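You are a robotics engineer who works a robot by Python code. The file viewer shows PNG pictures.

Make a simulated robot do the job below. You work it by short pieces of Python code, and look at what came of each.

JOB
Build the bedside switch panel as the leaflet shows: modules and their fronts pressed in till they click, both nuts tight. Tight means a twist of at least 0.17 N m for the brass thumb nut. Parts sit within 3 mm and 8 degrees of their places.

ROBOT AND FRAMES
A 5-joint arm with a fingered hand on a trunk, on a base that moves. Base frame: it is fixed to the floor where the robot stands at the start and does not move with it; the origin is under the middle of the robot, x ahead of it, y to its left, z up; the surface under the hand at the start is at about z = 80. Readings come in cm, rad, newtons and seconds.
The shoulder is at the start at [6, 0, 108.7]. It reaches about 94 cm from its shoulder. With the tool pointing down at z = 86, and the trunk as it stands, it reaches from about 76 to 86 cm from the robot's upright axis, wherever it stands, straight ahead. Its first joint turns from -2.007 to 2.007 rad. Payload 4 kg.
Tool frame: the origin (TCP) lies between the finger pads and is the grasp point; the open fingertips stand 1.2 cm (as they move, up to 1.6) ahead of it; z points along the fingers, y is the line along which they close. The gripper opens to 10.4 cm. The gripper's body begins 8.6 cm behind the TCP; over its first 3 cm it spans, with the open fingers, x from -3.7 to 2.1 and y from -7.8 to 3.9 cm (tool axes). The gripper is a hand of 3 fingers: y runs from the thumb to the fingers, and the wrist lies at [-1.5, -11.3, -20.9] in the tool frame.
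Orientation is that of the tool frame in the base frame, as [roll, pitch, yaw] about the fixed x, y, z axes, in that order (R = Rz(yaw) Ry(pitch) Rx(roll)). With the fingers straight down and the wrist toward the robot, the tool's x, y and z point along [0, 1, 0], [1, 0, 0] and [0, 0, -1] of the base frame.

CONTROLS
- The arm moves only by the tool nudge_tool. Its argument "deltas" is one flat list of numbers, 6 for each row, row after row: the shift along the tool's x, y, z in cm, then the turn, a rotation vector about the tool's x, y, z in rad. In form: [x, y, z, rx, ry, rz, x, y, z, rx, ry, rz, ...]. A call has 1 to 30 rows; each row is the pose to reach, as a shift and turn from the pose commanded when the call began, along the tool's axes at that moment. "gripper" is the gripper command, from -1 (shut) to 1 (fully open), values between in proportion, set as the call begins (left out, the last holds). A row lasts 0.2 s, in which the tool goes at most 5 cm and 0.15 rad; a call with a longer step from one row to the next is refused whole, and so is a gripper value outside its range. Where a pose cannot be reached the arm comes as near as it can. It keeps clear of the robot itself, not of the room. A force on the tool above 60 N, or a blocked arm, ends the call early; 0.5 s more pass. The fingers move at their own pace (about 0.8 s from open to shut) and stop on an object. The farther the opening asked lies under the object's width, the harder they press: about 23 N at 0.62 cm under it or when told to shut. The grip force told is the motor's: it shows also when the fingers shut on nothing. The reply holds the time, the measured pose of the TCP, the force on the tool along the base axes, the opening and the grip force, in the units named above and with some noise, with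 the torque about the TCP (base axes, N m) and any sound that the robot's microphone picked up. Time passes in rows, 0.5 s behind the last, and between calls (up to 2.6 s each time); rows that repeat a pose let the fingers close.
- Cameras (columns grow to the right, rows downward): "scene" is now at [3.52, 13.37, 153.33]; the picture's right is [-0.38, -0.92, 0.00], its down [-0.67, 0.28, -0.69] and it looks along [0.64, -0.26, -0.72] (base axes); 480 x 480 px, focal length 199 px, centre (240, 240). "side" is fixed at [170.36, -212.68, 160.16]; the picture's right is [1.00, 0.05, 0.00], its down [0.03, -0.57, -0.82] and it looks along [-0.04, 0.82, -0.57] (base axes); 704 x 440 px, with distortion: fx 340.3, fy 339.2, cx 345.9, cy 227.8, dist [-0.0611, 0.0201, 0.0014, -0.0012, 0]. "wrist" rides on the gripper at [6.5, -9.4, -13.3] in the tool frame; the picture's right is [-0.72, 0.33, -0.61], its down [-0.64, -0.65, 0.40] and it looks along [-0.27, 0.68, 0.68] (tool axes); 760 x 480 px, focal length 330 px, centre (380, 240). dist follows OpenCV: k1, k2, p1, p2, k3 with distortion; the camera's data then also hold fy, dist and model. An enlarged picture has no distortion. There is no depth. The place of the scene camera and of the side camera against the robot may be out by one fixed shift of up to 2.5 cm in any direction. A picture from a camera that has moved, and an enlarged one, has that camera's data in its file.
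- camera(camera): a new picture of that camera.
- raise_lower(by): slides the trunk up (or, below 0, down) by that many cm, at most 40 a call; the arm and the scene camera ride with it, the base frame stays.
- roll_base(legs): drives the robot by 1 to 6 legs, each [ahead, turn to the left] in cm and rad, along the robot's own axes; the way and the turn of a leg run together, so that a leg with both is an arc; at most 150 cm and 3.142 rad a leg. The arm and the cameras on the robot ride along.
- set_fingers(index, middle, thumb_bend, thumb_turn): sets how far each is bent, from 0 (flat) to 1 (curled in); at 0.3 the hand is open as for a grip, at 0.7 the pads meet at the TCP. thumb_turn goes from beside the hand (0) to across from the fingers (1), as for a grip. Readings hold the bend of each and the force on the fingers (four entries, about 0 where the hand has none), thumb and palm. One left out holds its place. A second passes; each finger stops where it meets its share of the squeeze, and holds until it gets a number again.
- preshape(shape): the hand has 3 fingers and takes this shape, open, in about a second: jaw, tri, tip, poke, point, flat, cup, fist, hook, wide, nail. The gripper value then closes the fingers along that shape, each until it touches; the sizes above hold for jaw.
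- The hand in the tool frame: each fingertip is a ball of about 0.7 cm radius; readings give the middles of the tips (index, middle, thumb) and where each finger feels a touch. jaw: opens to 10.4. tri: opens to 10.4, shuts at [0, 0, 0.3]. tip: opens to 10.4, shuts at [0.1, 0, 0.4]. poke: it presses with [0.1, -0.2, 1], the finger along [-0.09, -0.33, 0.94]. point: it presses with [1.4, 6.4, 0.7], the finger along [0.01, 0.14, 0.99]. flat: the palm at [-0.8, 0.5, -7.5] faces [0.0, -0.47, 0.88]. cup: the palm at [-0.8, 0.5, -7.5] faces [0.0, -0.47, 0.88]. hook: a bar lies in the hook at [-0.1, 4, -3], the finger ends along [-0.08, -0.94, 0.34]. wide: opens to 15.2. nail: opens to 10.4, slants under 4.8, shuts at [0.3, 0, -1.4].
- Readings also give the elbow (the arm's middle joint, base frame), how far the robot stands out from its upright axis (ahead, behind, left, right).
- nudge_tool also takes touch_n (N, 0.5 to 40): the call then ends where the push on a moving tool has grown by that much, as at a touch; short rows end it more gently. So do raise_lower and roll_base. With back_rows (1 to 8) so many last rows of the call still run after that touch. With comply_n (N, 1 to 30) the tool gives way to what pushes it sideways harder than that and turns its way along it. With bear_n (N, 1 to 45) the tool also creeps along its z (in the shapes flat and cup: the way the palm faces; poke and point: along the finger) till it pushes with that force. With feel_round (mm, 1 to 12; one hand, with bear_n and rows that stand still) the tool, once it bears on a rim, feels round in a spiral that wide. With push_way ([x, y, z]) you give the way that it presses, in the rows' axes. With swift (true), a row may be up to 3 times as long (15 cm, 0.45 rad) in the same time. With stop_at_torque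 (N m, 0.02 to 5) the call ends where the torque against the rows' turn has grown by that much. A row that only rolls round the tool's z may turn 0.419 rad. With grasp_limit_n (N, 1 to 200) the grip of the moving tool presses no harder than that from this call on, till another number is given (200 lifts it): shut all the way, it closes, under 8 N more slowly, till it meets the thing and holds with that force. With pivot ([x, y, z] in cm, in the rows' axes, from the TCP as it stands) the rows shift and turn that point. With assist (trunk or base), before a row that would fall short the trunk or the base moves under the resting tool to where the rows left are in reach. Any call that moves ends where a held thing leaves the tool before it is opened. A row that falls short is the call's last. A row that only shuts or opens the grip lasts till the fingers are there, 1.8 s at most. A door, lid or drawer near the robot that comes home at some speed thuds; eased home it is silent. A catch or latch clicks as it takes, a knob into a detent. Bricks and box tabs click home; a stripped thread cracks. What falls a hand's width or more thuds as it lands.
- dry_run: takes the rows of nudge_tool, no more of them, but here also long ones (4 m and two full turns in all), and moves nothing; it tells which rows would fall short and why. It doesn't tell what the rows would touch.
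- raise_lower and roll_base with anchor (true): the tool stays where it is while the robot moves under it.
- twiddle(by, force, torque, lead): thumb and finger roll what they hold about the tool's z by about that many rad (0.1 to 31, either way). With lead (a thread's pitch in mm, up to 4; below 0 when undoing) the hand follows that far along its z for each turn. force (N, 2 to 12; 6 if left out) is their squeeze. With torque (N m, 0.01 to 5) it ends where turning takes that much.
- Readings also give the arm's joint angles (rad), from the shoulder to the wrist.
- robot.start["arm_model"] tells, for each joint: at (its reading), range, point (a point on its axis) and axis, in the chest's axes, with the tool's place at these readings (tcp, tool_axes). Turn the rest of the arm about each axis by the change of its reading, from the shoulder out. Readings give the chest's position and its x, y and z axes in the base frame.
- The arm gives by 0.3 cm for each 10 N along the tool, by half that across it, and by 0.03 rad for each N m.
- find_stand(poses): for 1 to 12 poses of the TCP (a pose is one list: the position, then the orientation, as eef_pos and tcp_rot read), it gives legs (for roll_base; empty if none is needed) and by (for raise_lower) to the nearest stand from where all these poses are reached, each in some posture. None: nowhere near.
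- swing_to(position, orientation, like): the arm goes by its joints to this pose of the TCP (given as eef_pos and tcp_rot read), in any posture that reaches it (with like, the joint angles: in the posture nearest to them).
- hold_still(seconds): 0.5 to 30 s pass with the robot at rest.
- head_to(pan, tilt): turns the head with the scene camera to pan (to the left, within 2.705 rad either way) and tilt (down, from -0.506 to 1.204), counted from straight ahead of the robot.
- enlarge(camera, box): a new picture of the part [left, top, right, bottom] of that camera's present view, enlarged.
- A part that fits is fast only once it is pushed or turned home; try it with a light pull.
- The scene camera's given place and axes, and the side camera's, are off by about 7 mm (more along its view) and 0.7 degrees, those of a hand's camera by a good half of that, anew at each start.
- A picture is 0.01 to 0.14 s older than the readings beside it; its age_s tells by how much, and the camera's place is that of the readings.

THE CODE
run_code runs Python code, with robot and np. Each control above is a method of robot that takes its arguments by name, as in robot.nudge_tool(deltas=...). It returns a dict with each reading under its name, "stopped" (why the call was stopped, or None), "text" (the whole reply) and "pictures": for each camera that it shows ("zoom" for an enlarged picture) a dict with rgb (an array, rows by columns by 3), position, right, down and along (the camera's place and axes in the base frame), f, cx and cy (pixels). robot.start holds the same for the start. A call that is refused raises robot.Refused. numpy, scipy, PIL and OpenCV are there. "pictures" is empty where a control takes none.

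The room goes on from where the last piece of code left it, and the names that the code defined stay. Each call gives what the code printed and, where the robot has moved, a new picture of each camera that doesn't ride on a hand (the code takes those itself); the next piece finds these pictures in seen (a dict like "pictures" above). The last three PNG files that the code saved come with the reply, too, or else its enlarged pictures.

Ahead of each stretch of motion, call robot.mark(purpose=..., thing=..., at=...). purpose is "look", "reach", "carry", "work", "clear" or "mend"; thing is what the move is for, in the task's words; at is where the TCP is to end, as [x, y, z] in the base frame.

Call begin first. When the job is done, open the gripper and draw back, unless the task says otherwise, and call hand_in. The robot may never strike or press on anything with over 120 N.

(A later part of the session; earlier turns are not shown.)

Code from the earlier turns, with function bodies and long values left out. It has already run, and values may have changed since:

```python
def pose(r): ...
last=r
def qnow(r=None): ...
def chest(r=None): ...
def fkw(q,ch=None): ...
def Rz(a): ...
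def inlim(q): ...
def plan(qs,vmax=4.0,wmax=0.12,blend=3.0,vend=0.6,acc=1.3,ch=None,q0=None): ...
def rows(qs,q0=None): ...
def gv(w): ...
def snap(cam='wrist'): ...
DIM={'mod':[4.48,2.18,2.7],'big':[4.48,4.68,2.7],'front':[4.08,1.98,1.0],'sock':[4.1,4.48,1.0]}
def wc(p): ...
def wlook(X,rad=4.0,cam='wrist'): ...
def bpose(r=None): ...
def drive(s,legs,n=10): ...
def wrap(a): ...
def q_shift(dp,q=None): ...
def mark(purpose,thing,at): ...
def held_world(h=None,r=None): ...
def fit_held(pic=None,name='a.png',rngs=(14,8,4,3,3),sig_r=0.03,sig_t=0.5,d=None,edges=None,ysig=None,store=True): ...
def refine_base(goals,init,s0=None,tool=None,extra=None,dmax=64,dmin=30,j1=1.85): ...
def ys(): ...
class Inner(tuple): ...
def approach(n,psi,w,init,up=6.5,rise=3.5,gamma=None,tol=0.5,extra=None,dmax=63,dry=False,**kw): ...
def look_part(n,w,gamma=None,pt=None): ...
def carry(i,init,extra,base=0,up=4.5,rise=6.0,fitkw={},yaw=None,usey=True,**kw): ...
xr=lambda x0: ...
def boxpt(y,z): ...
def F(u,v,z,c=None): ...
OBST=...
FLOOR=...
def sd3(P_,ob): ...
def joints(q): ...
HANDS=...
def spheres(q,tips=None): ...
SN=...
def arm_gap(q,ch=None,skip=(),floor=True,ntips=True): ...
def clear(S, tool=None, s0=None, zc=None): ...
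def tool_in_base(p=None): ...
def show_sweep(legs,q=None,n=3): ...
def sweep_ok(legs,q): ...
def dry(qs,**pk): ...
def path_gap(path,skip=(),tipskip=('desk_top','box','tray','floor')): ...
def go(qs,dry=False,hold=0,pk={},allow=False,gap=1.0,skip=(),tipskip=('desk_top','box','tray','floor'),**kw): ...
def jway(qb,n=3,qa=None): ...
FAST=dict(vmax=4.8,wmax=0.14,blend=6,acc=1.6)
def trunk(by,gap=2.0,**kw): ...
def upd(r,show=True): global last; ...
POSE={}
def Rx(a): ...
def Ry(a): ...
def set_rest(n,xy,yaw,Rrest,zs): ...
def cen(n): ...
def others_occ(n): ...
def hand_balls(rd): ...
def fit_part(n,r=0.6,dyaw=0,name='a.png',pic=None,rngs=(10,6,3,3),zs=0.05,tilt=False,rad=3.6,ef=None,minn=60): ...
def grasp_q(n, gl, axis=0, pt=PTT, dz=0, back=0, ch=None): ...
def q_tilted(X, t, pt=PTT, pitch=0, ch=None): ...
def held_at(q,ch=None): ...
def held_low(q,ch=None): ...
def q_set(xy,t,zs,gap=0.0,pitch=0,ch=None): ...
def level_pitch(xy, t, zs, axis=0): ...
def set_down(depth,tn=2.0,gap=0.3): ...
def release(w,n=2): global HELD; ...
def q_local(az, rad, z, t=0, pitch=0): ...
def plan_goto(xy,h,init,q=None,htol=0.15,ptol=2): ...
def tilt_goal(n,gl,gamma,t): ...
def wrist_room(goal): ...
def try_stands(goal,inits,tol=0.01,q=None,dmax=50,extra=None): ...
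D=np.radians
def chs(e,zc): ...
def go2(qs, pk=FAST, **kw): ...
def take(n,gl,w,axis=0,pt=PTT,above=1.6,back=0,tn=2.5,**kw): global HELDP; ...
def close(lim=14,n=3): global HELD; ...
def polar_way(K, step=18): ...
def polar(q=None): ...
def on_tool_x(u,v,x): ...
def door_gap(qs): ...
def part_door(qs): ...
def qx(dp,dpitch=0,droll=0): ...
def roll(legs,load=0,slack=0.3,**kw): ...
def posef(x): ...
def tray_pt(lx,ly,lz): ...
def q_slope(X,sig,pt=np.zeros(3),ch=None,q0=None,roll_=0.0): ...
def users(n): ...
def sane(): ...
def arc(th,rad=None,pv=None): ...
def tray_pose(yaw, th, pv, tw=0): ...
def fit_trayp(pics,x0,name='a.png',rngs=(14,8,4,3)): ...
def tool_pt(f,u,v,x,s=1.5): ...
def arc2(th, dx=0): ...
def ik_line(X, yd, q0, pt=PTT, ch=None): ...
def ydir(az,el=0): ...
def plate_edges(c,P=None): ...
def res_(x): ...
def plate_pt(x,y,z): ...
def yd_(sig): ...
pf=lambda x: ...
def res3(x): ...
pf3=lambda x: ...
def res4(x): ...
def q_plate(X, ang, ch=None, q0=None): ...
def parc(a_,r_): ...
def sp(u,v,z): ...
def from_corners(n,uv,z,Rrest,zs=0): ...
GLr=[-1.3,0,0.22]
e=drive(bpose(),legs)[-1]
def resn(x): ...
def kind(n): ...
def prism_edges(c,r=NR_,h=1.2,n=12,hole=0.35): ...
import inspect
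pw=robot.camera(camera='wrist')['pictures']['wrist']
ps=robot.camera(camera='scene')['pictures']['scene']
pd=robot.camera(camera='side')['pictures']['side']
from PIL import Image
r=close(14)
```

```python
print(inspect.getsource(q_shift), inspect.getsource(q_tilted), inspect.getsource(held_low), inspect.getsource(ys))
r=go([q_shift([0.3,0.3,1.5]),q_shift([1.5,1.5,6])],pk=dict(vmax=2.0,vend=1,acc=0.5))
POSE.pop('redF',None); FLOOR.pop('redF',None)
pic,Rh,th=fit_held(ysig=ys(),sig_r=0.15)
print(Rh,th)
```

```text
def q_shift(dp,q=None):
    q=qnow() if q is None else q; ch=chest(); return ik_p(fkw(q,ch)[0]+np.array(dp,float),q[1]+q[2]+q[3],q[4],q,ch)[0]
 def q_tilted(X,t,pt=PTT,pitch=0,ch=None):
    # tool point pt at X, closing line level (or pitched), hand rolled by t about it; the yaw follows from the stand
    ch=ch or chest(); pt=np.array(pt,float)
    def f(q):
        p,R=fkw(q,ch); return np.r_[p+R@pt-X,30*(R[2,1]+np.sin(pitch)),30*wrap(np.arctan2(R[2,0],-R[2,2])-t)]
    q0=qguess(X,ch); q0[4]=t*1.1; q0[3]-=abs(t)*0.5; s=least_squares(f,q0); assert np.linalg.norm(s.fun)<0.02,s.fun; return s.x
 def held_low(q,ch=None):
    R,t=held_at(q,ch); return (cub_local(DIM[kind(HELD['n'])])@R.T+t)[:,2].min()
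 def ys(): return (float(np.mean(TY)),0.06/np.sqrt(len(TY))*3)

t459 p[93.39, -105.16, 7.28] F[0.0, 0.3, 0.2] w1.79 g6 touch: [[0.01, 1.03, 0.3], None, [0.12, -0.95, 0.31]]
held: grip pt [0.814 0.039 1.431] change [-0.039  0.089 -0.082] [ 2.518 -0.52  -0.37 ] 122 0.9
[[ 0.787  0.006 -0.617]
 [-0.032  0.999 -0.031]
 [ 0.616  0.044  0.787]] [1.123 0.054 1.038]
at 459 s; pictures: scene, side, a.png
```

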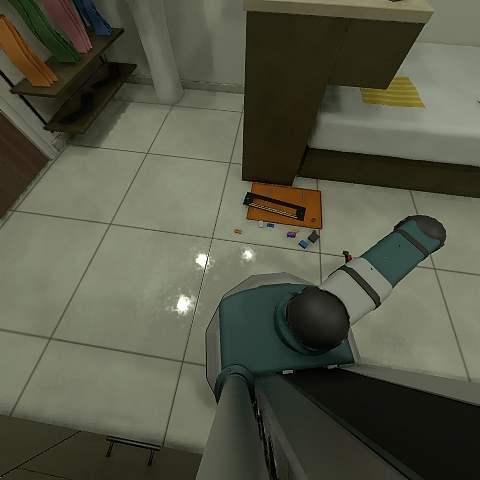

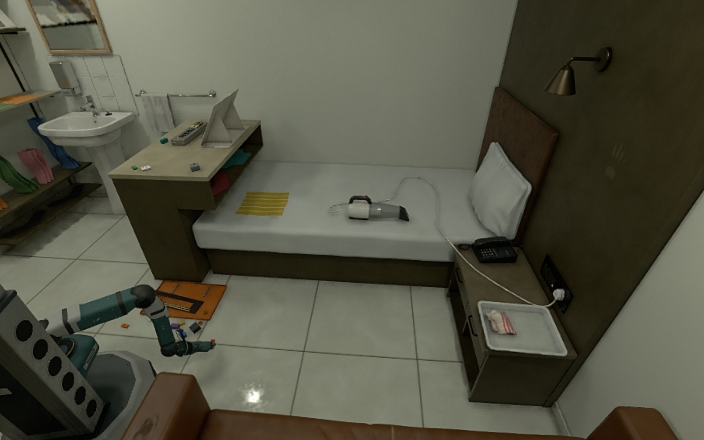

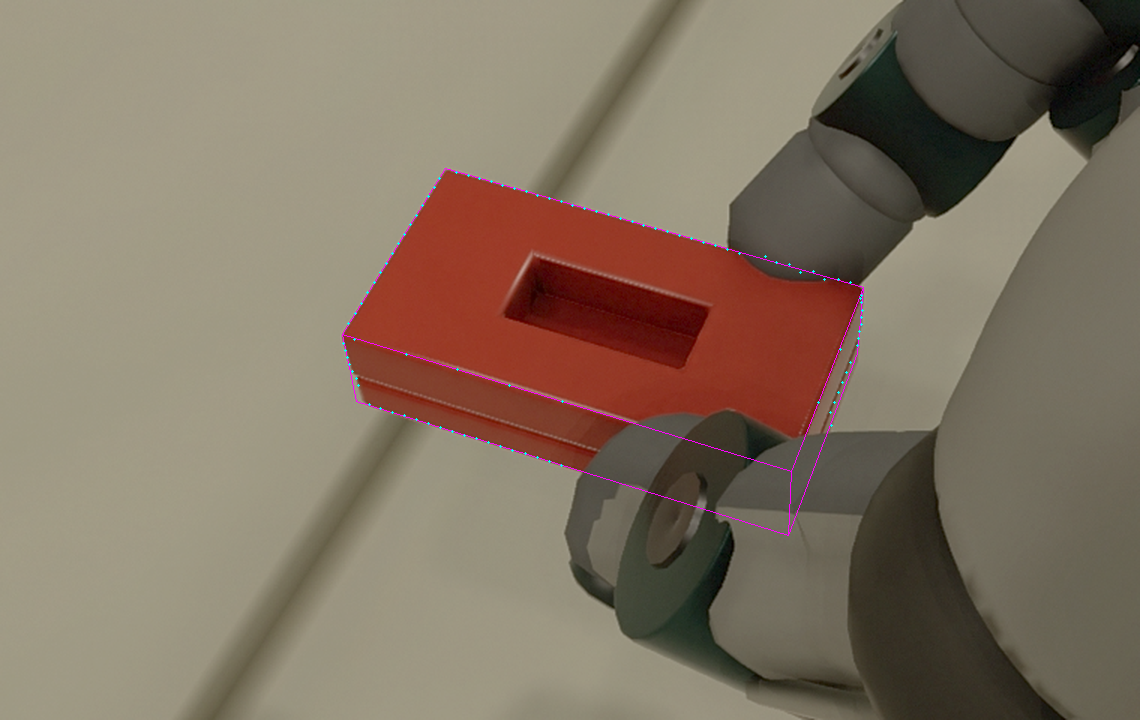

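```python
print(SN)
def try_set(b,xy,t,zc,gap=0.05):
    ch=(np.r_[b[:2],zc],Rz(b[2]))
    try: q=q_set(np.array(xy,float),D(t),80,gap=gap,ch=ch)
    except AssertionError: return None
    if not inlim(q): return None
    R,tt=held_at(q,ch); return q,arm_gap(q,ch,ntips=False),np.degrees(np.arctan2(-R[1,2],-R[0,2])),np.degrees(np.arccos(R[2,2])),fkw(q,ch)[0]
zc=chest()[0][2]; print(zc)
for b in [(53,-127,102),(50,-129,115),(60,-130,85),(66,-132,70),(45,-129,130)]:
    for xy in [(57,-46),(64,-46),(71,-46.5)]:
        for t in (-80,-72):
            o=try_set(np.array([b[0],b[1],D(b[2])]),xy,t,zc)
            print(b,xy,t,None if o is None else (o[0].round(2),o[1],round(o[2]),round(o[3]),o[4].round(1)))
```

```text
['up1', 'up2', 'elbow', 'f1', 'f2', 'f3', 'wrist', 'flange', 'palm0', 'palm1', 'palmR', 'palmL', 'thumbbase', 'cam', 'bracket', 'knI', 'knM', 'thumbIP', 'index', 'middle', 'thumb', 'load', 'load', 'load', 'load', 'load', 'load', 'load', 'load', 'load', 'load', 'load', 'load', 'load', 'load', 'load', 'load', 'load', 'load', 'load', 'load', 'load', 'load', 'load', 'load', 'load', 'load', 'load', 'load', 'load', 'load', 'load', 'load', 'load', 'load', 'load', 'load', 'load', 'load', 'load', 'load', 'load', 'load', 'load', 'load', 'load', 'load', 'load', 'load', 'load', 'load', 'load', 'load', 'load', 'load', 'load', 'load', 'load', 'load', 'load', 'load']
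59.25774123130017
(53, -127, 102) (57, -46) -80 (array([ 0.23,  0.39,  1.32,  0.01, -1.47]), (0.4, 'staged', 'knI'), -131, 62, array([ 56.8, -46.2,  83.1]))
(53, -127, 102) (57, -46) -72 (array([ 0.23,  0.42,  1.19,  0.21, -1.38]), (1.3, 'staged', 'knI'), -132, 70, array([ 56.8, -46.2,  83.4]))
(53, -127, 102) (64, -46) -80 (array([ 0.32,  0.41,  1.28,  0.02, -1.47]), (1.5, 'desk_top', 'knI'), -136, 62, array([ 63.7, -46.2,  83.1]))
(53, -127, 102) (64, -46) -72 (array([ 0.33,  0.45,  1.14,  0.23, -1.38]), (2.4, 'desk_top', 'knI'), -137, 70, array([ 63.7, -46.2,  83.4]))
(53, -127, 102) (71, -46.5) -80 (array([ 0.42,  0.45,  1.23,  0.03, -1.47]), (1.5, 'desk_top', 'knI'), -141, 62, array([ 70.7, -46.7,  83.1]))
(53, -127, 102) (71, -46.5) -72 (array([ 0.42,  0.48,  1.09,  0.25, -1.38]), (2.4, 'desk_top', 'knI'), -142, 70, array([ 70.7, -46.7,  83.4]))
(50, -129, 115) (57, -46) -80 (array([ 0.51,  0.48,  1.17,  0.05, -1.47]), (0.4, 'staged', 'knI'), -134, 62, array([ 56.7, -46.2,  83.1]))
(50, -129, 115) (57, -46) -72 (array([ 0.51,  0.52,  1.03,  0.27, -1.38]), (1.3, 'staged', 'knI'), -135, 70, array([ 56.8, -46.2,  83.4]))
(50, -129, 115) (64, -46) -80 (array([ 0.6 ,  0.53,  1.1 ,  0.08, -1.47]), (1.5, 'desk_top', 'knI'), -139, 62, array([ 63.7, -46.2,  83.1]))
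(50, -129, 115) (64, -46) -72 (array([ 0.6 ,  0.57,  0.95,  0.3 , -1.38]), (2.4, 'desk_top', 'knI'), -140, 70, array([ 63.7, -46.2,  83.4]))
(50, -129, 115) (71, -46.5) -80 (array([ 0.69,  0.58,  1.03,  0.11, -1.47]), (1.5, 'desk_top', 'knI'), -144, 62, array([ 70.7, -46.7,  83.1]))
(50, -129, 115) (71, -46.5) -72 (array([ 0.69,  0.63,  0.85,  0.34, -1.38]), (2.4, 'desk_top', 'knI'), -145, 70, array([ 70.7, -46.6,  83.4]))
(60, -130, 85) (57, -46) -80 (array([-0.18,  0.48,  1.17,  0.05, -1.47]), (0.4, 'staged', 'knI'), -124, 62, array([ 56.8, -46.3,  83.1]))
(60, -130, 85) (57, -46) -72 (array([-0.18,  0.52,  1.03,  0.27, -1.38]), (1.3, 'staged', 'knI'), -125, 70, array([ 56.8, -46.2,  83.4]))
(60, -130, 85) (64, -46) -80 (array([-0.09,  0.48,  1.17,  0.05, -1.47]), (1.5, 'desk_top', 'knI'), -129, 62, array([ 63.8, -46.2,  83.1]))
(60, -130, 85) (64, -46) -72 (array([-0.09,  0.52,  1.03,  0.27, -1.38]), (2.4, 'desk_top', 'knI'), -130, 70, array([ 63.8, -46.2,  83.4]))
(60, -130, 85) (71, -46.5) -80 (array([ 0.  ,  0.49,  1.17,  0.06, -1.47]), (1.5, 'desk_top', 'knI'), -134, 62, array([ 70.7, -46.7,  83.1]))
(60, -130, 85) (71, -46.5) -72 (array([ 0.  ,  0.53,  1.02,  0.27, -1.38]), (2.4, 'desk_top', 'knI'), -135, 70, array([ 70.7, -46.7,  83.4]))
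(66, -132, 70) (57, -46) -80 (array([-0.53,  0.6 ,  0.99,  0.12, -1.47]), (0.4, 'staged', 'knI'), -119, 62, array([ 56.8, -46.3,  83.1]))
(66, -132, 70) (57, -46) -72 (array([-0.53,  0.66,  0.81,  0.35, -1.38]), (1.3, 'staged', 'knI'), -120, 70, array([ 56.8, -46.3,  83.4]))
(66, -132, 70) (64, -46) -80 (array([-0.44,  0.57,  1.03,  0.1 , -1.47]), (1.5, 'desk_top', 'knI'), -124, 62, array([ 63.8, -46.3,  83.1]))
(66, -132, 70) (64, -46) -72 (array([-0.44,  0.62,  0.86,  0.33, -1.38]), (2.4, 'desk_top', 'knI'), -125, 70, array([ 63.8, -46.2,  83.4]))
(66, -132, 70) (71, -46.5) -80 (array([-0.36,  0.55,  1.07,  0.09, -1.47]), (1.5, 'desk_top', 'knI'), -129, 62, array([ 70.8, -46.7,  83.1]))
(66, -132, 70) (71, -46.5) -72 (array([-0.35,  0.6 ,  0.9 ,  0.32, -1.38]), (2.4, 'desk_top', 'knI'), -130, 70, array([ 70.8, -46.7,  83.4]))
(45, -129, 130) (57, -46) -80 (array([ 0.85,  0.55,  1.06,  0.09, -1.47]), (0.4, 'staged', 'knI'), -138, 62, array([ 56.7, -46.2,  83.1]))
(45, -129, 130) (57, -46) -72 (array([ 0.85,  0.6 ,  0.9 ,  0.32, -1.38]), (1.3, 'staged', 'knI'), -139, 70, array([ 56.7, -46.2,  83.4]))
(45, -129, 130) (64, -46) -80 (array([ 0.94,  0.62,  0.95,  0.14, -1.47]), (1.5, 'desk_top', 'knI'), -143, 62, array([ 63.7, -46.2,  83.1]))
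(45, -129, 130) (64, -46) -72 (array([ 0.94,  0.69,  0.76,  0.37, -1.38]), (2.4, 'desk_top', 'knI'), -144, 70, array([ 63.7, -46.2,  83.4]))
(45, -129, 130) (71, -46.5) -80 (array([ 1.02,  0.71,  0.81,  0.19, -1.47]), (1.5, 'desk_top', 'knI'), -148, 62, array([ 70.7, -46.6,  83.1]))
(45, -129, 130) (71, -46.5) -72 (array([ 1.02,  0.8 ,  0.56,  0.46, -1.38]), (2.4, 'desk_top', 'knI'), -149, 70, array([ 70.7, -46.6,  83.4]))
at 459 s; pictures: none, as the robot has not moved
```

```python
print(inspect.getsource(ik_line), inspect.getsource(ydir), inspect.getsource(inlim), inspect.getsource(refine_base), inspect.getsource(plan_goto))
print(POSE['blue'], cen('blue'))
print(HANDS)
```

```text
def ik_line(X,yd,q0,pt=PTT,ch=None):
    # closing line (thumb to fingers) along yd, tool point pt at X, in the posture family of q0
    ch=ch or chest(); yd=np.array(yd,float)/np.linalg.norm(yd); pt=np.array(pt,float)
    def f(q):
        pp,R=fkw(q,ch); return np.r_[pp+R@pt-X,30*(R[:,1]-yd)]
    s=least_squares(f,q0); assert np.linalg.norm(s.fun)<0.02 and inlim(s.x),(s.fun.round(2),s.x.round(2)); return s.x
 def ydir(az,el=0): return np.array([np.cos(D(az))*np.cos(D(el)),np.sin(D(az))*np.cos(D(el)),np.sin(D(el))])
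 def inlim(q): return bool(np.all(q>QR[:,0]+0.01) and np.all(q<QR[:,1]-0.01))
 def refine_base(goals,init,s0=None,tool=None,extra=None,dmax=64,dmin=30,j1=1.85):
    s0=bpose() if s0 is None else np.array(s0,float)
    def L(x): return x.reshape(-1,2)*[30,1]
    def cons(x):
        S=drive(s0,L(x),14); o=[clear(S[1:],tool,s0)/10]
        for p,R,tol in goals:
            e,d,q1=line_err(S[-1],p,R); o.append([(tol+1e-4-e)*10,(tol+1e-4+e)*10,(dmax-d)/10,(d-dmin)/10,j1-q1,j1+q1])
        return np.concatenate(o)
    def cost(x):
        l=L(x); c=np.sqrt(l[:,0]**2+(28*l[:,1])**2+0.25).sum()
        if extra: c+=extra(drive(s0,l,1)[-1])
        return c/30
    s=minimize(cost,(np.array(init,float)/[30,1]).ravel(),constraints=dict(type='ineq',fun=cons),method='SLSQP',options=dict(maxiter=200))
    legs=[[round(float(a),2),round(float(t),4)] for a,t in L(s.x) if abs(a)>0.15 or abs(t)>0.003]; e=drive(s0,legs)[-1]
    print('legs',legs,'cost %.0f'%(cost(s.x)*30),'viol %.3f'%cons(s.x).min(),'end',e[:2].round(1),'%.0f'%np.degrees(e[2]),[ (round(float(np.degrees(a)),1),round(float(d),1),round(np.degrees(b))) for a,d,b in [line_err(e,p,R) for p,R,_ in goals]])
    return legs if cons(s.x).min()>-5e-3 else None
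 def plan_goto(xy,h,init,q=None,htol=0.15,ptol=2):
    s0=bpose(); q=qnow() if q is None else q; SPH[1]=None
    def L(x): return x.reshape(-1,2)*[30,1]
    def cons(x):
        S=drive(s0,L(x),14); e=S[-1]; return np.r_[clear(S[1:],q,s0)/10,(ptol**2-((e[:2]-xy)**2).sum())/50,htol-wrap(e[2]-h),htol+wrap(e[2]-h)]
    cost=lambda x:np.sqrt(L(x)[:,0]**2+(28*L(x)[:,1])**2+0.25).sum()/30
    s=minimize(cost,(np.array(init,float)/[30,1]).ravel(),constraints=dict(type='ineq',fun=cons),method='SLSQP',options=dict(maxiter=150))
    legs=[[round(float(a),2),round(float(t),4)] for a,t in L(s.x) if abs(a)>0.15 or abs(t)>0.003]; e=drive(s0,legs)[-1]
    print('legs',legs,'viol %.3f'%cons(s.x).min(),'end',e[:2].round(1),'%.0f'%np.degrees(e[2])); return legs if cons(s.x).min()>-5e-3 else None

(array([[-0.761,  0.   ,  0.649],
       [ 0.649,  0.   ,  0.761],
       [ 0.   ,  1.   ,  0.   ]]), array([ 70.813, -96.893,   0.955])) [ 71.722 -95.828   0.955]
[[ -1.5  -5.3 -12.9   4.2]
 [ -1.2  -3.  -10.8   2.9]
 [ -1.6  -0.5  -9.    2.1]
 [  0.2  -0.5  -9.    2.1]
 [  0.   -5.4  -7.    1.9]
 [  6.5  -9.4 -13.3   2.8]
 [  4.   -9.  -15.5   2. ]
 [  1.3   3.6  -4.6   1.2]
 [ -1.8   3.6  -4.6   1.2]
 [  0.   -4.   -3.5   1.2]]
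at 459 s; pictures: none, as the robot has not moved
```

```python
Xb=cen('blue')+np.array([0,0,0.2])
def try_blue(b,zc,sg):
    ch=(np.r_[b[:2],zc],Rz(b[2])); v=Xb[:2]-(ch[0]+ch[1]@[6,0,0])[:2]; az=wrap(np.arctan2(v[1],v[0])-b[2])
    for r5 in (2.4,-2.4):
        try: q=ik_line(Xb,ydir(-40.5),np.array([-az,1.3,1.2,1.3,r5]),ch=ch)
        except AssertionError: continue
        R=fkw(q,ch)[1]; return q.round(2),round(np.degrees(np.arctan2(R[2,0],-R[2,2]))),round(np.degrees(np.arctan2(R[1,2],R[0,2]))),arm_gap(q,ch,ntips=False)
for zc_ in (59.2,52):
  for b in [(60,-130,85),(66,-132,70),(66,-132,85),(72,-135,90),(63,-128,95),(70,-130,60),(76,-132,50),(80,-130,50)]:
    print(zc_,b,try_blue(np.array([b[0],b[1],D(b[2])]),zc_,1))
```

```text
59.2 (60, -130, 85) None
59.2 (66, -132, 70) None
59.2 (66, -132, 85) None
59.2 (72, -135, 90) None
59.2 (63, -128, 95) None
59.2 (70, -130, 60) None
59.2 (76, -132, 50) (array([-0.89,  1.69,  1.11,  1.21,  2.25]), -37, -130, (0.4, 'black', 'knI'))
59.2 (80, -130, 50) (array([-1.06,  1.59,  1.33,  0.98,  2.49]), -25, -131, (1.5, 'black', 'knI'))
52 (60, -130, 85) None
52 (66, -132, 70) None
52 (66, -132, 85) None
52 (72, -135, 90) None
52 (63, -128, 95) None
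52 (70, -130, 60) None
52 (76, -132, 50) (array([-0.89,  1.47,  1.36,  1.19,  2.25]), -37, -130, (0.4, 'black', 'knI'))
52 (80, -130, 50) (array([-1.06,  1.38,  1.55,  0.98,  2.49]), -25, -130, (1.5, 'black', 'knI'))
at 459 s; pictures: none, as the robot has not moved
```

```python
print(polar())
W=polar_way([polar(),[-45,52,35,20],[5,58,70,-40],[48,66,88,-75]])
path=plan(W,**FAST); print(len(path),path_gap(path))
legs=plan_goto(np.array([79,-130.5]),D(42),[[0,-1.1],[27,0]],q=W[-1],htol=0.2,ptol=1)
e=drive(bpose(),legs)[-1]
for xy in [(71,-46.5),(70,-46.5)]:
    o=try_set(e,xy,-80,zc); print(o)
for z_ in (59.2,55): print(try_blue(e,z_,1))
```

```text
[np.float64(-57.46290358602378), np.float64(52.388042261379404), np.float64(7.0633386822749245), np.float64(37.858094008299005)]
36 (4.5, 'own base', 'f3')
legs [[-0.68, -0.9294], [27.06, -0.3198]] viol -0.114 end [  77.9 -131. ] 31
Traceback (most recent call last):
  File "code198", line 5, in <module>
    e=drive(bpose(),legs)[-1]
      ~~~~~^^^^^^^^^^^^^^
  File "code26", line 16, in drive
    for a,t in legs:
               ^^^^
TypeError: 'NoneType' object is not iterable
at 459 s; pictures: none, as the robot has not moved
```

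```python
show_sweep([[0,-1.1],[27,0]],W[-1])
```

```text
  base   57.3 -147.5  102  tool   -1.1 -109.1 (35.8, 'own base', 'up1')
  base   57.3 -147.5   81  tool   16.6  -90.7 (35.8, 'own base', 'up1')
  base   57.3 -147.5   60  tool   39.7  -79.9 (27.0, 'desk_top', 'index')
  base   57.3 -147.5   39  tool   65.1  -78.1 (23.8, 'desk_top', 'index')
  base   64.3 -141.9   39  tool   72.1  -72.4 (18.3, 'desk_top', 'index')
  base   71.3 -136.2   39  tool   79.1  -66.7 (13.2, 'desk_top', 'index')
  base   78.3 -130.5   39  tool   86.1  -61.0 (9.0, 'desk_top', 'index')
at 459 s; pictures: none, as the robot has not moved
```

```python
mark('mend','red rocker',[71,-46.5,83])
r=go2(W)
legs=[[0,-1.11],[26.0,0]]
e=drive(bpose(),legs)[-1]; print(e)
r=roll(legs,slack=1.6)
print(bpose(), r['width'], r['grasp_force'])
for xy in [(71,-46.5)]:
    o=try_set(bpose(),xy,-80,chest()[0][2]); print(o)
for z_ in (59.2,55): print(try_blue(bpose(),z_,1))
```

```text
t464 p[57.81, -86.57, 56.52] F[0.8, 0.8, 0.6] w1.67 g7 touch: [[0.1, 0.96, 0.42], None, [0.05, -0.91, 0.33]]
t468 p[-1.35, -108.92, 87.85] F[-0.3, -0.2, -0.1] w1.62 g7 touch: [[0.02, 1.01, 0.46], None, [0.17, -1.0, 0.31]]
[  77.578 -131.463    0.672]
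t472 p[86.2, -61.88, 87.83] F[-0.2, -1.6, 0.6] w1.62 g6 touch: [[0.03, 0.99, 0.32], None, [0.06, -0.94, 0.31]]
base [  77.57 -131.52] 38.5 planned [  77.58 -131.46] 38.5 read [77.9, -131.49, 0.676]
[  77.57  -131.516    0.672] 1.62 5.8
(array([-1.08 ,  0.642,  0.914,  0.154, -1.465]), (1.5, 'desk_top', 'knI'), np.float64(-119.0142955416389), np.float64(61.912943796391424), array([ 70.802, -46.778,  83.149]))
(array([-1.17,  1.65,  1.18,  1.13,  2.37]), -30, -130, (1.0, 'black', 'knI'))
(array([-1.17,  1.52,  1.32,  1.11,  2.37]), -30, -130, (1.0, 'black', 'knI'))
at 472 s; pictures: scene, side
```

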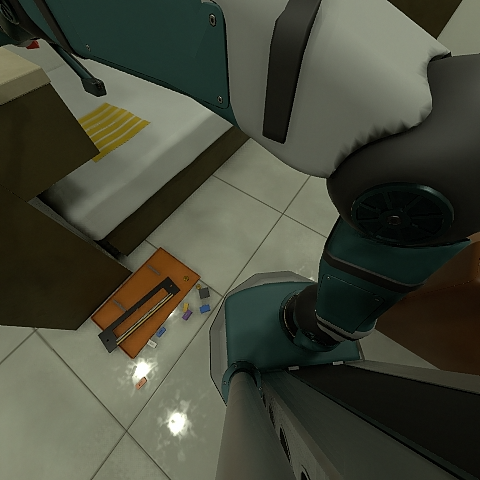

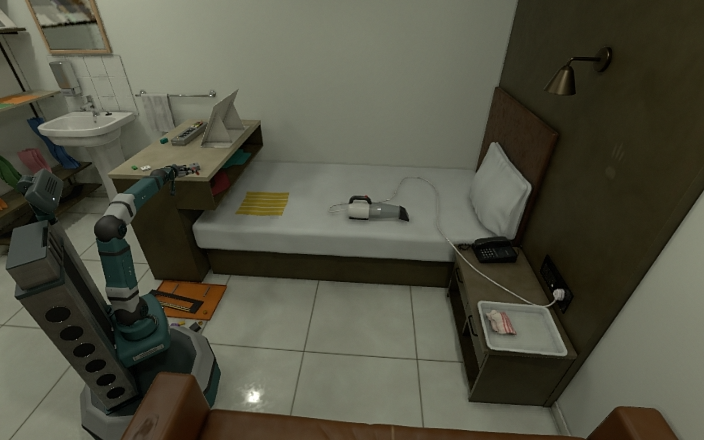

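```python
pic,Rh,th=fit_held(ysig=ys(),sig_r=0.2)
print(Rh,th,last['fingertips'])
Image.fromarray(snap()['rgb']).save('b.png')
```

```text
held: grip pt [ 0.834 -0.007  1.506] change [ 0.02  -0.046  0.075] [-2.986 -0.29  -0.273] 123 0.94
[[ 0.784  0.011 -0.621]
 [-0.004  1.     0.013]
 [ 0.621 -0.008  0.784]] [ 1.145 -0.013  1.114] [[0.0, 1.48, 0.41], [-0.82, -0.17, -5.95], [0.1, -1.69, 0.29]]
at 472 s; pictures: a.png, b.png
```

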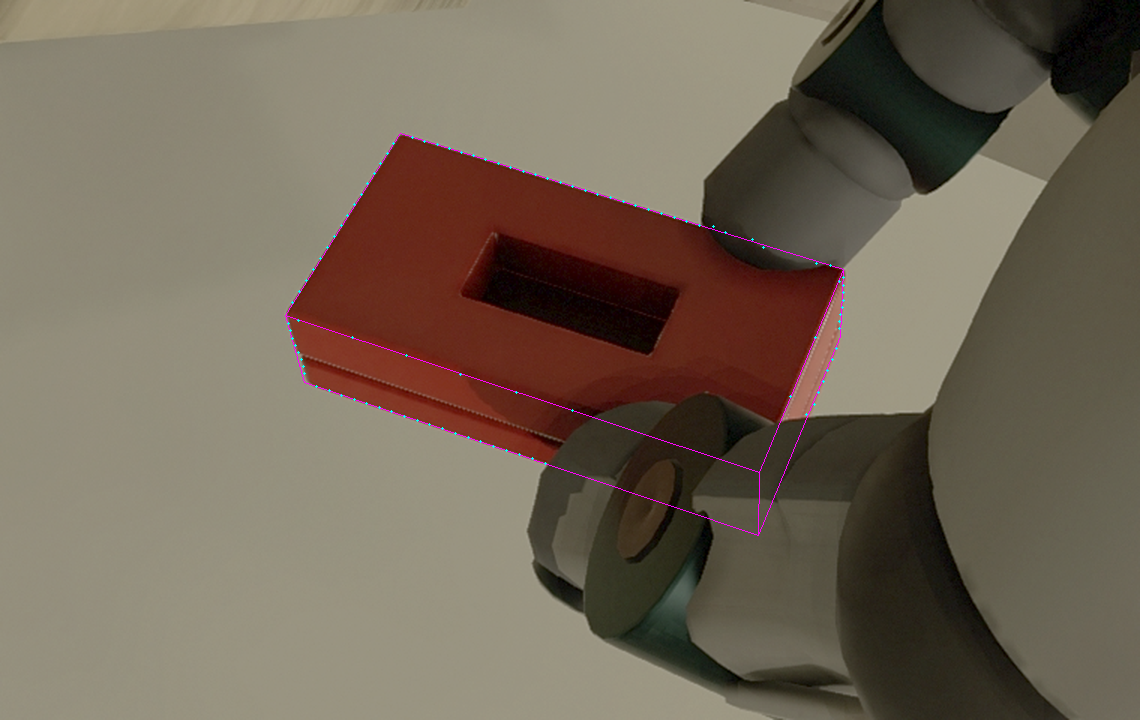

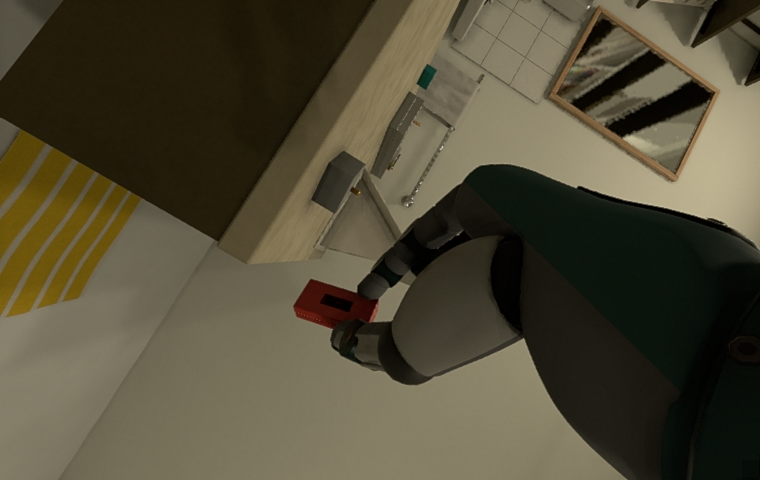

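```python
def poly_of(n,m=0.0):
    R,t=POSE[n]; d=DIM[kind(n)]; return [tuple((R@np.array([sx*(d[0]/2+m),sy*(d[1]/2+m),0])+t)[:2]) for sx,sy in((1,1),(-1,1),(-1,-1),(1,-1))]
print(POSE['grey'])
OBST['grey']=(poly_of('grey'),80,84.0)
qs=q_set(np.array([70.5,-46.5]),D(-80),80,gap=0.05); qa=q_shift([0,-1.0,3.0],qs); qb=q_shift([3,-9,4.5],qs)
go([qb,qa,qs],dry=True)
r=go([qb,qa,qs],hold=1,pk=dict(vmax=3.5,vend=0.2,acc=0.6,blend=2),touch_n=2.5) if 0 else go([qb,qa,qs],hold=1,pk=dict(vmax=3.5,vend=0.2,acc=0.6,blend=2),gap=0.8)
print(held_low(qnow()), last['contact_force'])
p=wlook(held_world()[1],5); Image.fromarray(p['rgb']).save('a.png')
```

```text
(array([[ 0.891, -0.454,  0.   ],
       [ 0.454,  0.891,  0.   ],
       [ 0.   ,  0.   ,  1.   ]]), array([ 78.8, -46.3,  80. ]))
9 (1.5, 'desk_top', 'knI') every row is in reach
t476 p[70.21, -46.76, 83.13] F[-0.3, 0.6, -0.7] w1.70 g6 touch: [[0.03, 0.98, 0.29], None, [0.14, -0.96, 0.26]]
79.99371739124214 [-0.3, 0.6, -0.7]
at 476 s; pictures: scene, side, a.png
```

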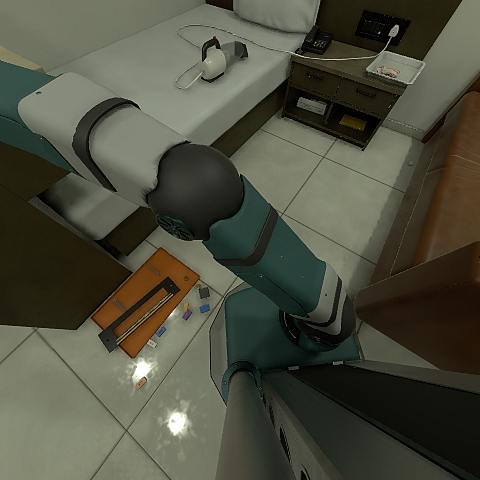

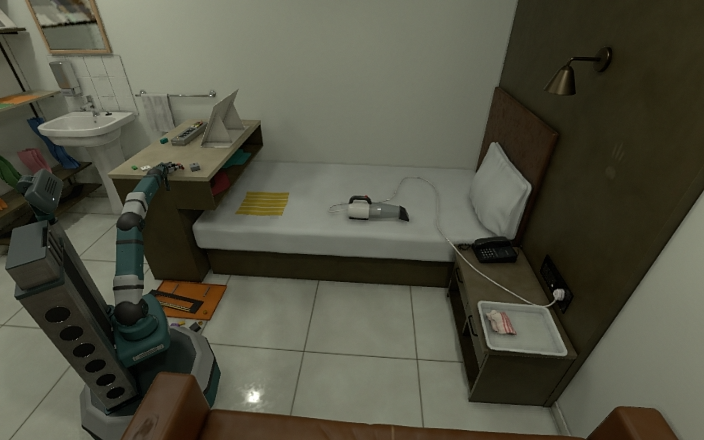

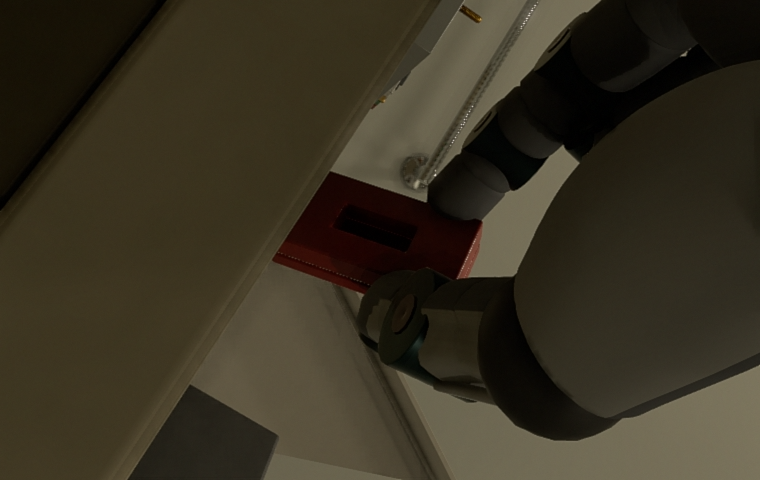

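```python
r=release(4.2); print(r.get('heard'))
p=wlook(np.array([70.5,-46.5,81]),9,'side'); Image.fromarray(p['rgb']).save('a.png')
p=wlook(np.array([70.5,-46.5,81]),6); Image.fromarray(p['rgb']).save('b.png')
```

```text
t477 p[70.21, -46.77, 83.14] F[-0.17, -0.01, -0.31] w4.29 g0
None
at 477 s; pictures: scene, side, a.png, b.png
```

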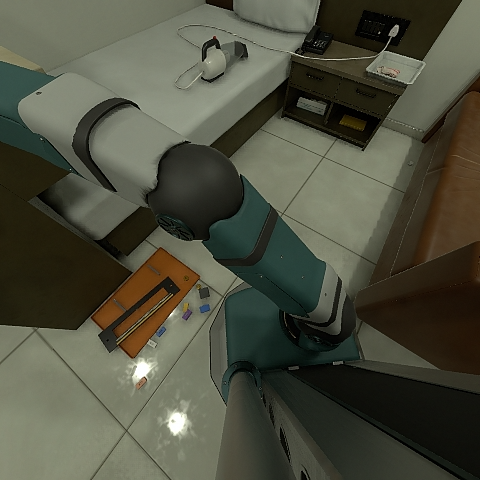

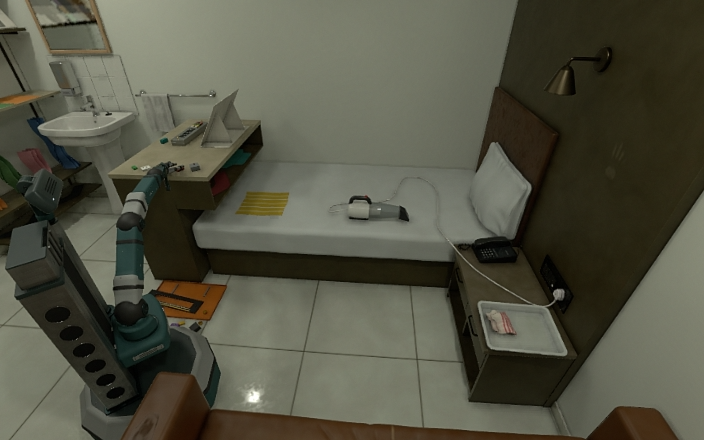

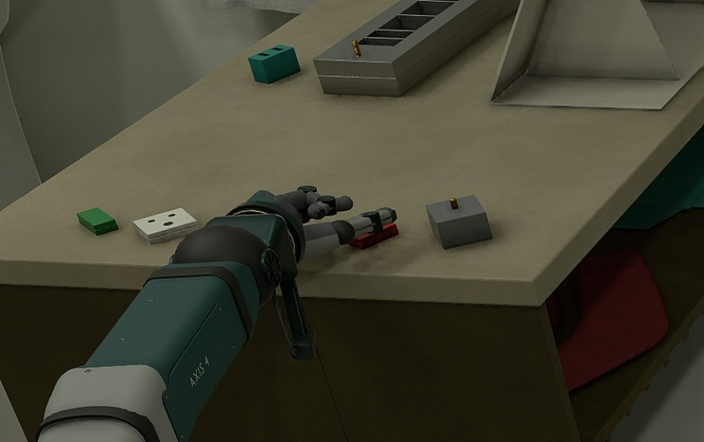

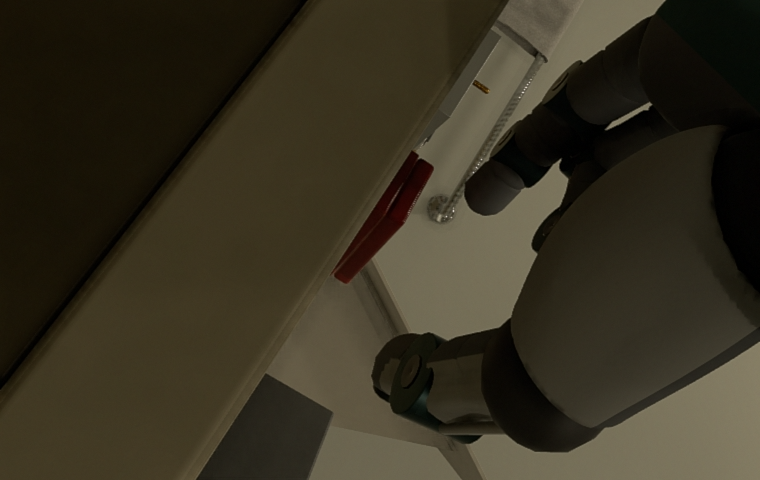

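```python
set_src=inspect.getsource(set_rest); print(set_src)
POSE['redF']=(Rz(D(61)),np.array([70.3,-46.8,80.0]))
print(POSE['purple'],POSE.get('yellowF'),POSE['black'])
OBST['purple']=(poly_of('purple'),0,2.8)
OBST['redF']=(poly_of('redF'),80,81.1)
Xb=cen('blue')+np.array([0,0,0.25])
qg=ik_line(Xb,ydir(-40.5),np.array([-1.17,1.65,1.18,1.13,2.37])); Rg=fkw(qg)[1]
qh=ik_line(Xb+[0,0,4.5],ydir(-40.5),qg); qh2=ik_line(Xb+[0,0,14],ydir(-40.5),qg)
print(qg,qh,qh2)
q1=q_shift([0.5,-2,2.5]); q2=q_shift([4,-16,3])
qm=np.array([-1.12,0.75,1.65,0.55,0.6])
for q in (q1,q2,qm,qh2,qh,qg): print(q.round(2),fkw(q)[0].round(1),arm_gap(q,ntips=False))
path=plan([q1,q2,qm,qh2,qh],**FAST); print(len(path),path_gap(path))
for q in path[::4]: print(q.round(2),fkw(q)[0].round(1),arm_gap(q))
```

```text
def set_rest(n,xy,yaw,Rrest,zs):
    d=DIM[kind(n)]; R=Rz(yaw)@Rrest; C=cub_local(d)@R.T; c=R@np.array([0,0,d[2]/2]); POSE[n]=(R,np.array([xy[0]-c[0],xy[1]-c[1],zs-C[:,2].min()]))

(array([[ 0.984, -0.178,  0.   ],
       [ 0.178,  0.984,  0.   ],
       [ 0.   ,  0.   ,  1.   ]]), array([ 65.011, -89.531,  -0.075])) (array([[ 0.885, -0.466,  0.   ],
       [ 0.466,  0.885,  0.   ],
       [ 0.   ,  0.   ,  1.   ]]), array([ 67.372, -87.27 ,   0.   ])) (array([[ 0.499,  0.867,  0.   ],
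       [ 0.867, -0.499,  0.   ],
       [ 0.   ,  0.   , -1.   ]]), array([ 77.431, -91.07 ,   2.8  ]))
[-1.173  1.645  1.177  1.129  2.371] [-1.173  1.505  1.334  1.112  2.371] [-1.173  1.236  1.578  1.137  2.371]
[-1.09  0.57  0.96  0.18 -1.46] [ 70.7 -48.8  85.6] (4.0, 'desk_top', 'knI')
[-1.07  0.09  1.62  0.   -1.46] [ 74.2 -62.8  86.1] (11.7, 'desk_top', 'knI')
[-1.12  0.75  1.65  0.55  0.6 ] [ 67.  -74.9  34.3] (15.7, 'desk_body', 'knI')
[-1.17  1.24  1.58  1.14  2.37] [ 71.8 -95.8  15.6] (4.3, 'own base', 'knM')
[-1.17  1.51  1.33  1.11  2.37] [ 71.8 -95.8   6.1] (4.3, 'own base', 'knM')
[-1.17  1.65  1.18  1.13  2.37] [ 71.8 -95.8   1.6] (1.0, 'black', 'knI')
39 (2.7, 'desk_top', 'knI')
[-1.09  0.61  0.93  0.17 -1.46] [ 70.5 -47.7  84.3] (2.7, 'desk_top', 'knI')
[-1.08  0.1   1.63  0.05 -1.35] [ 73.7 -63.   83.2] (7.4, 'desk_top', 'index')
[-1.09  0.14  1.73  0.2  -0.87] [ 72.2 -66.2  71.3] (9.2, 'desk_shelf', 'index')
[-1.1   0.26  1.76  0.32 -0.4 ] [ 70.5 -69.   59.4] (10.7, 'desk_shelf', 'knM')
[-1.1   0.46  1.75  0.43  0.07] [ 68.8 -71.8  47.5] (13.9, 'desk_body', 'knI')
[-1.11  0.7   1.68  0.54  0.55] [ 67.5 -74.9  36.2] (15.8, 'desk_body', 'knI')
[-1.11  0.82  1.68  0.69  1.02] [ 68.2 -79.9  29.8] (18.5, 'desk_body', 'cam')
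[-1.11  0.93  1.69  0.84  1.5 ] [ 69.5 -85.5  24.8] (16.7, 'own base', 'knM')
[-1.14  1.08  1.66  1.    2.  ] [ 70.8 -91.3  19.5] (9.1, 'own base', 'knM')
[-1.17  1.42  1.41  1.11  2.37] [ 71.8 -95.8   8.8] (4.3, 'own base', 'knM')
at 477 s; pictures: none, as the robot has not moved
```

```python
mark('mend','blue module',Xb)
q2=q_shift([3,-13,1.5]); print(q2.round(2))
qm=np.array([-1.12,0.75,1.65,0.55,0.6])
Wp=[q1,q2,qm,qh2,qh]; path=plan(Wp,**FAST); print(len(path),path_gap(path))
print(robot.dry_run(deltas=rows(path[:30]))['text'][:200])
r=go2(Wp,gripper=gv(5.9))
print(qnow().round(2), arm_gap(qnow()))
p=fit_part('blue',r=0.8,dyaw=4)
Image.fromarray(snap()['rgb']).save('b.png')
```

```text
[-1.08  0.19  1.55 -0.02 -1.46]
38 (2.7, 'desk_top', 'knI')
would fall short: row 30 (row 30: the arm can't take that pose from this posture; short by 2.0 cm and 6.196 rad; another posture of the arm reaches the last pose; with assist the robot looks for a pla
t482 p[67.64, -73.44, 38.96] F[-0.1, -1.0, 0.2] w5.59 g0
t486 p[71.84, -95.78, 6.17] F[0.2, 0.3, -0.4] w5.59 g0
[-1.17  1.5   1.34  1.11  2.37] (4.0, 'own base', 'index')
blue centre [ 71.618 -95.745   0.916] moved [-0.105  0.083 -0.039] turn [2.8] x axis az 142.3 203 0.85
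at 487 s; pictures: scene, side, a.png, b.png
```

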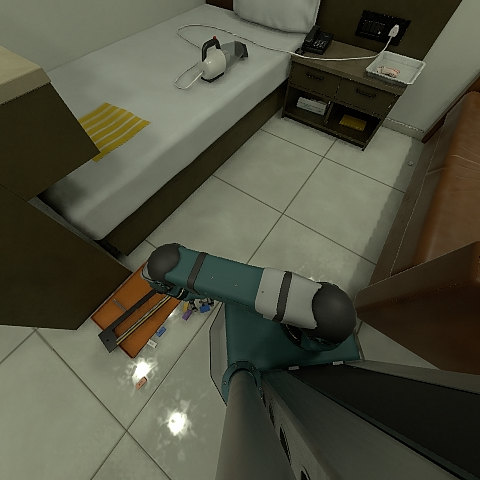

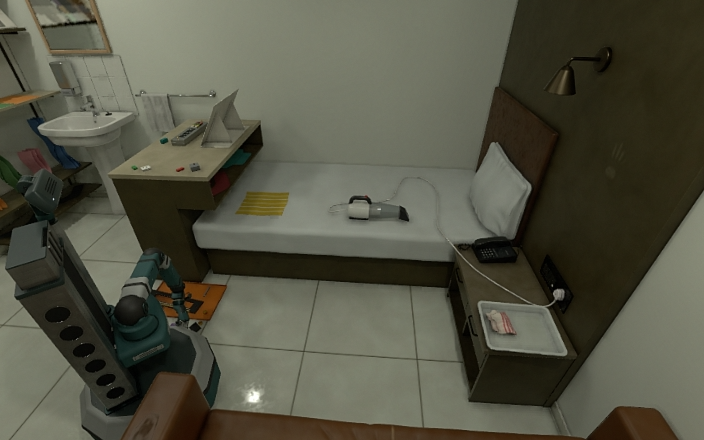

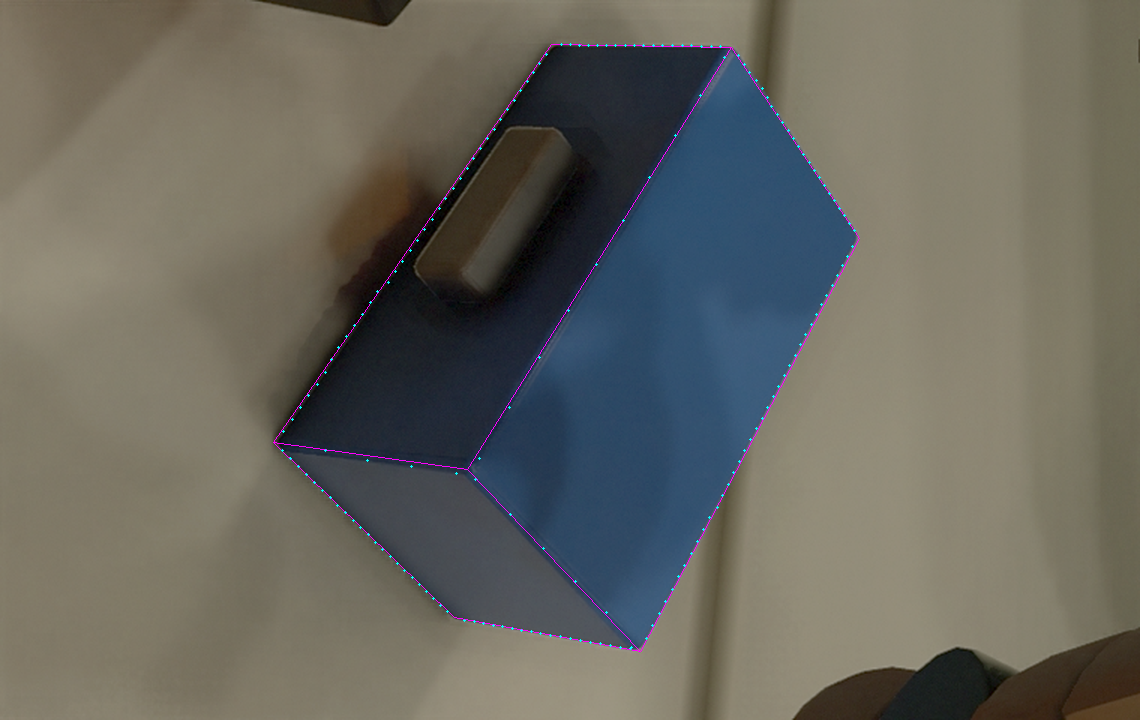

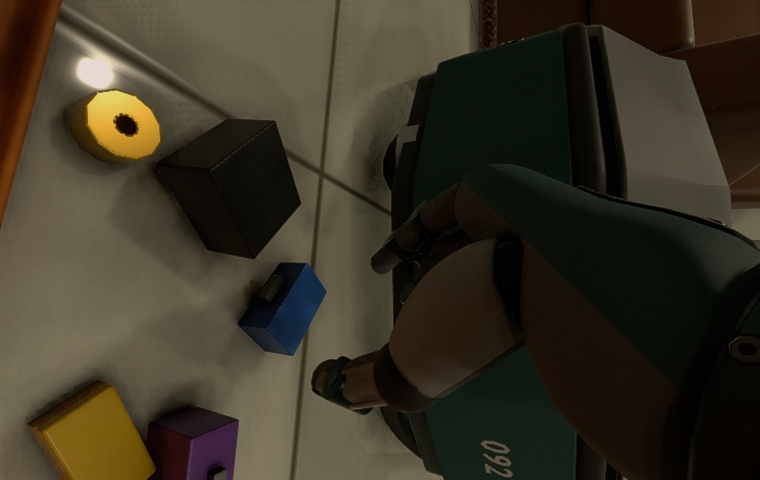

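```python
pk_=wlook(np.array([77.4,-91,1.5]),4.5); 
im=np.clip((pk_['rgb']/255.)**0.5*255*1.2,0,255).astype(np.uint8); Image.fromarray(im).resize((1520,960)).save('a.png')
print(wc(pk_)['position'])
pn=wlook(np.array([78.5,-86.5,0.6]),2.5); Image.fromarray(pn['rgb']).save('b.png')
```

```text
[ 73.042 -80.523  14.658]
at 487 s; pictures: a.png, b.png
```

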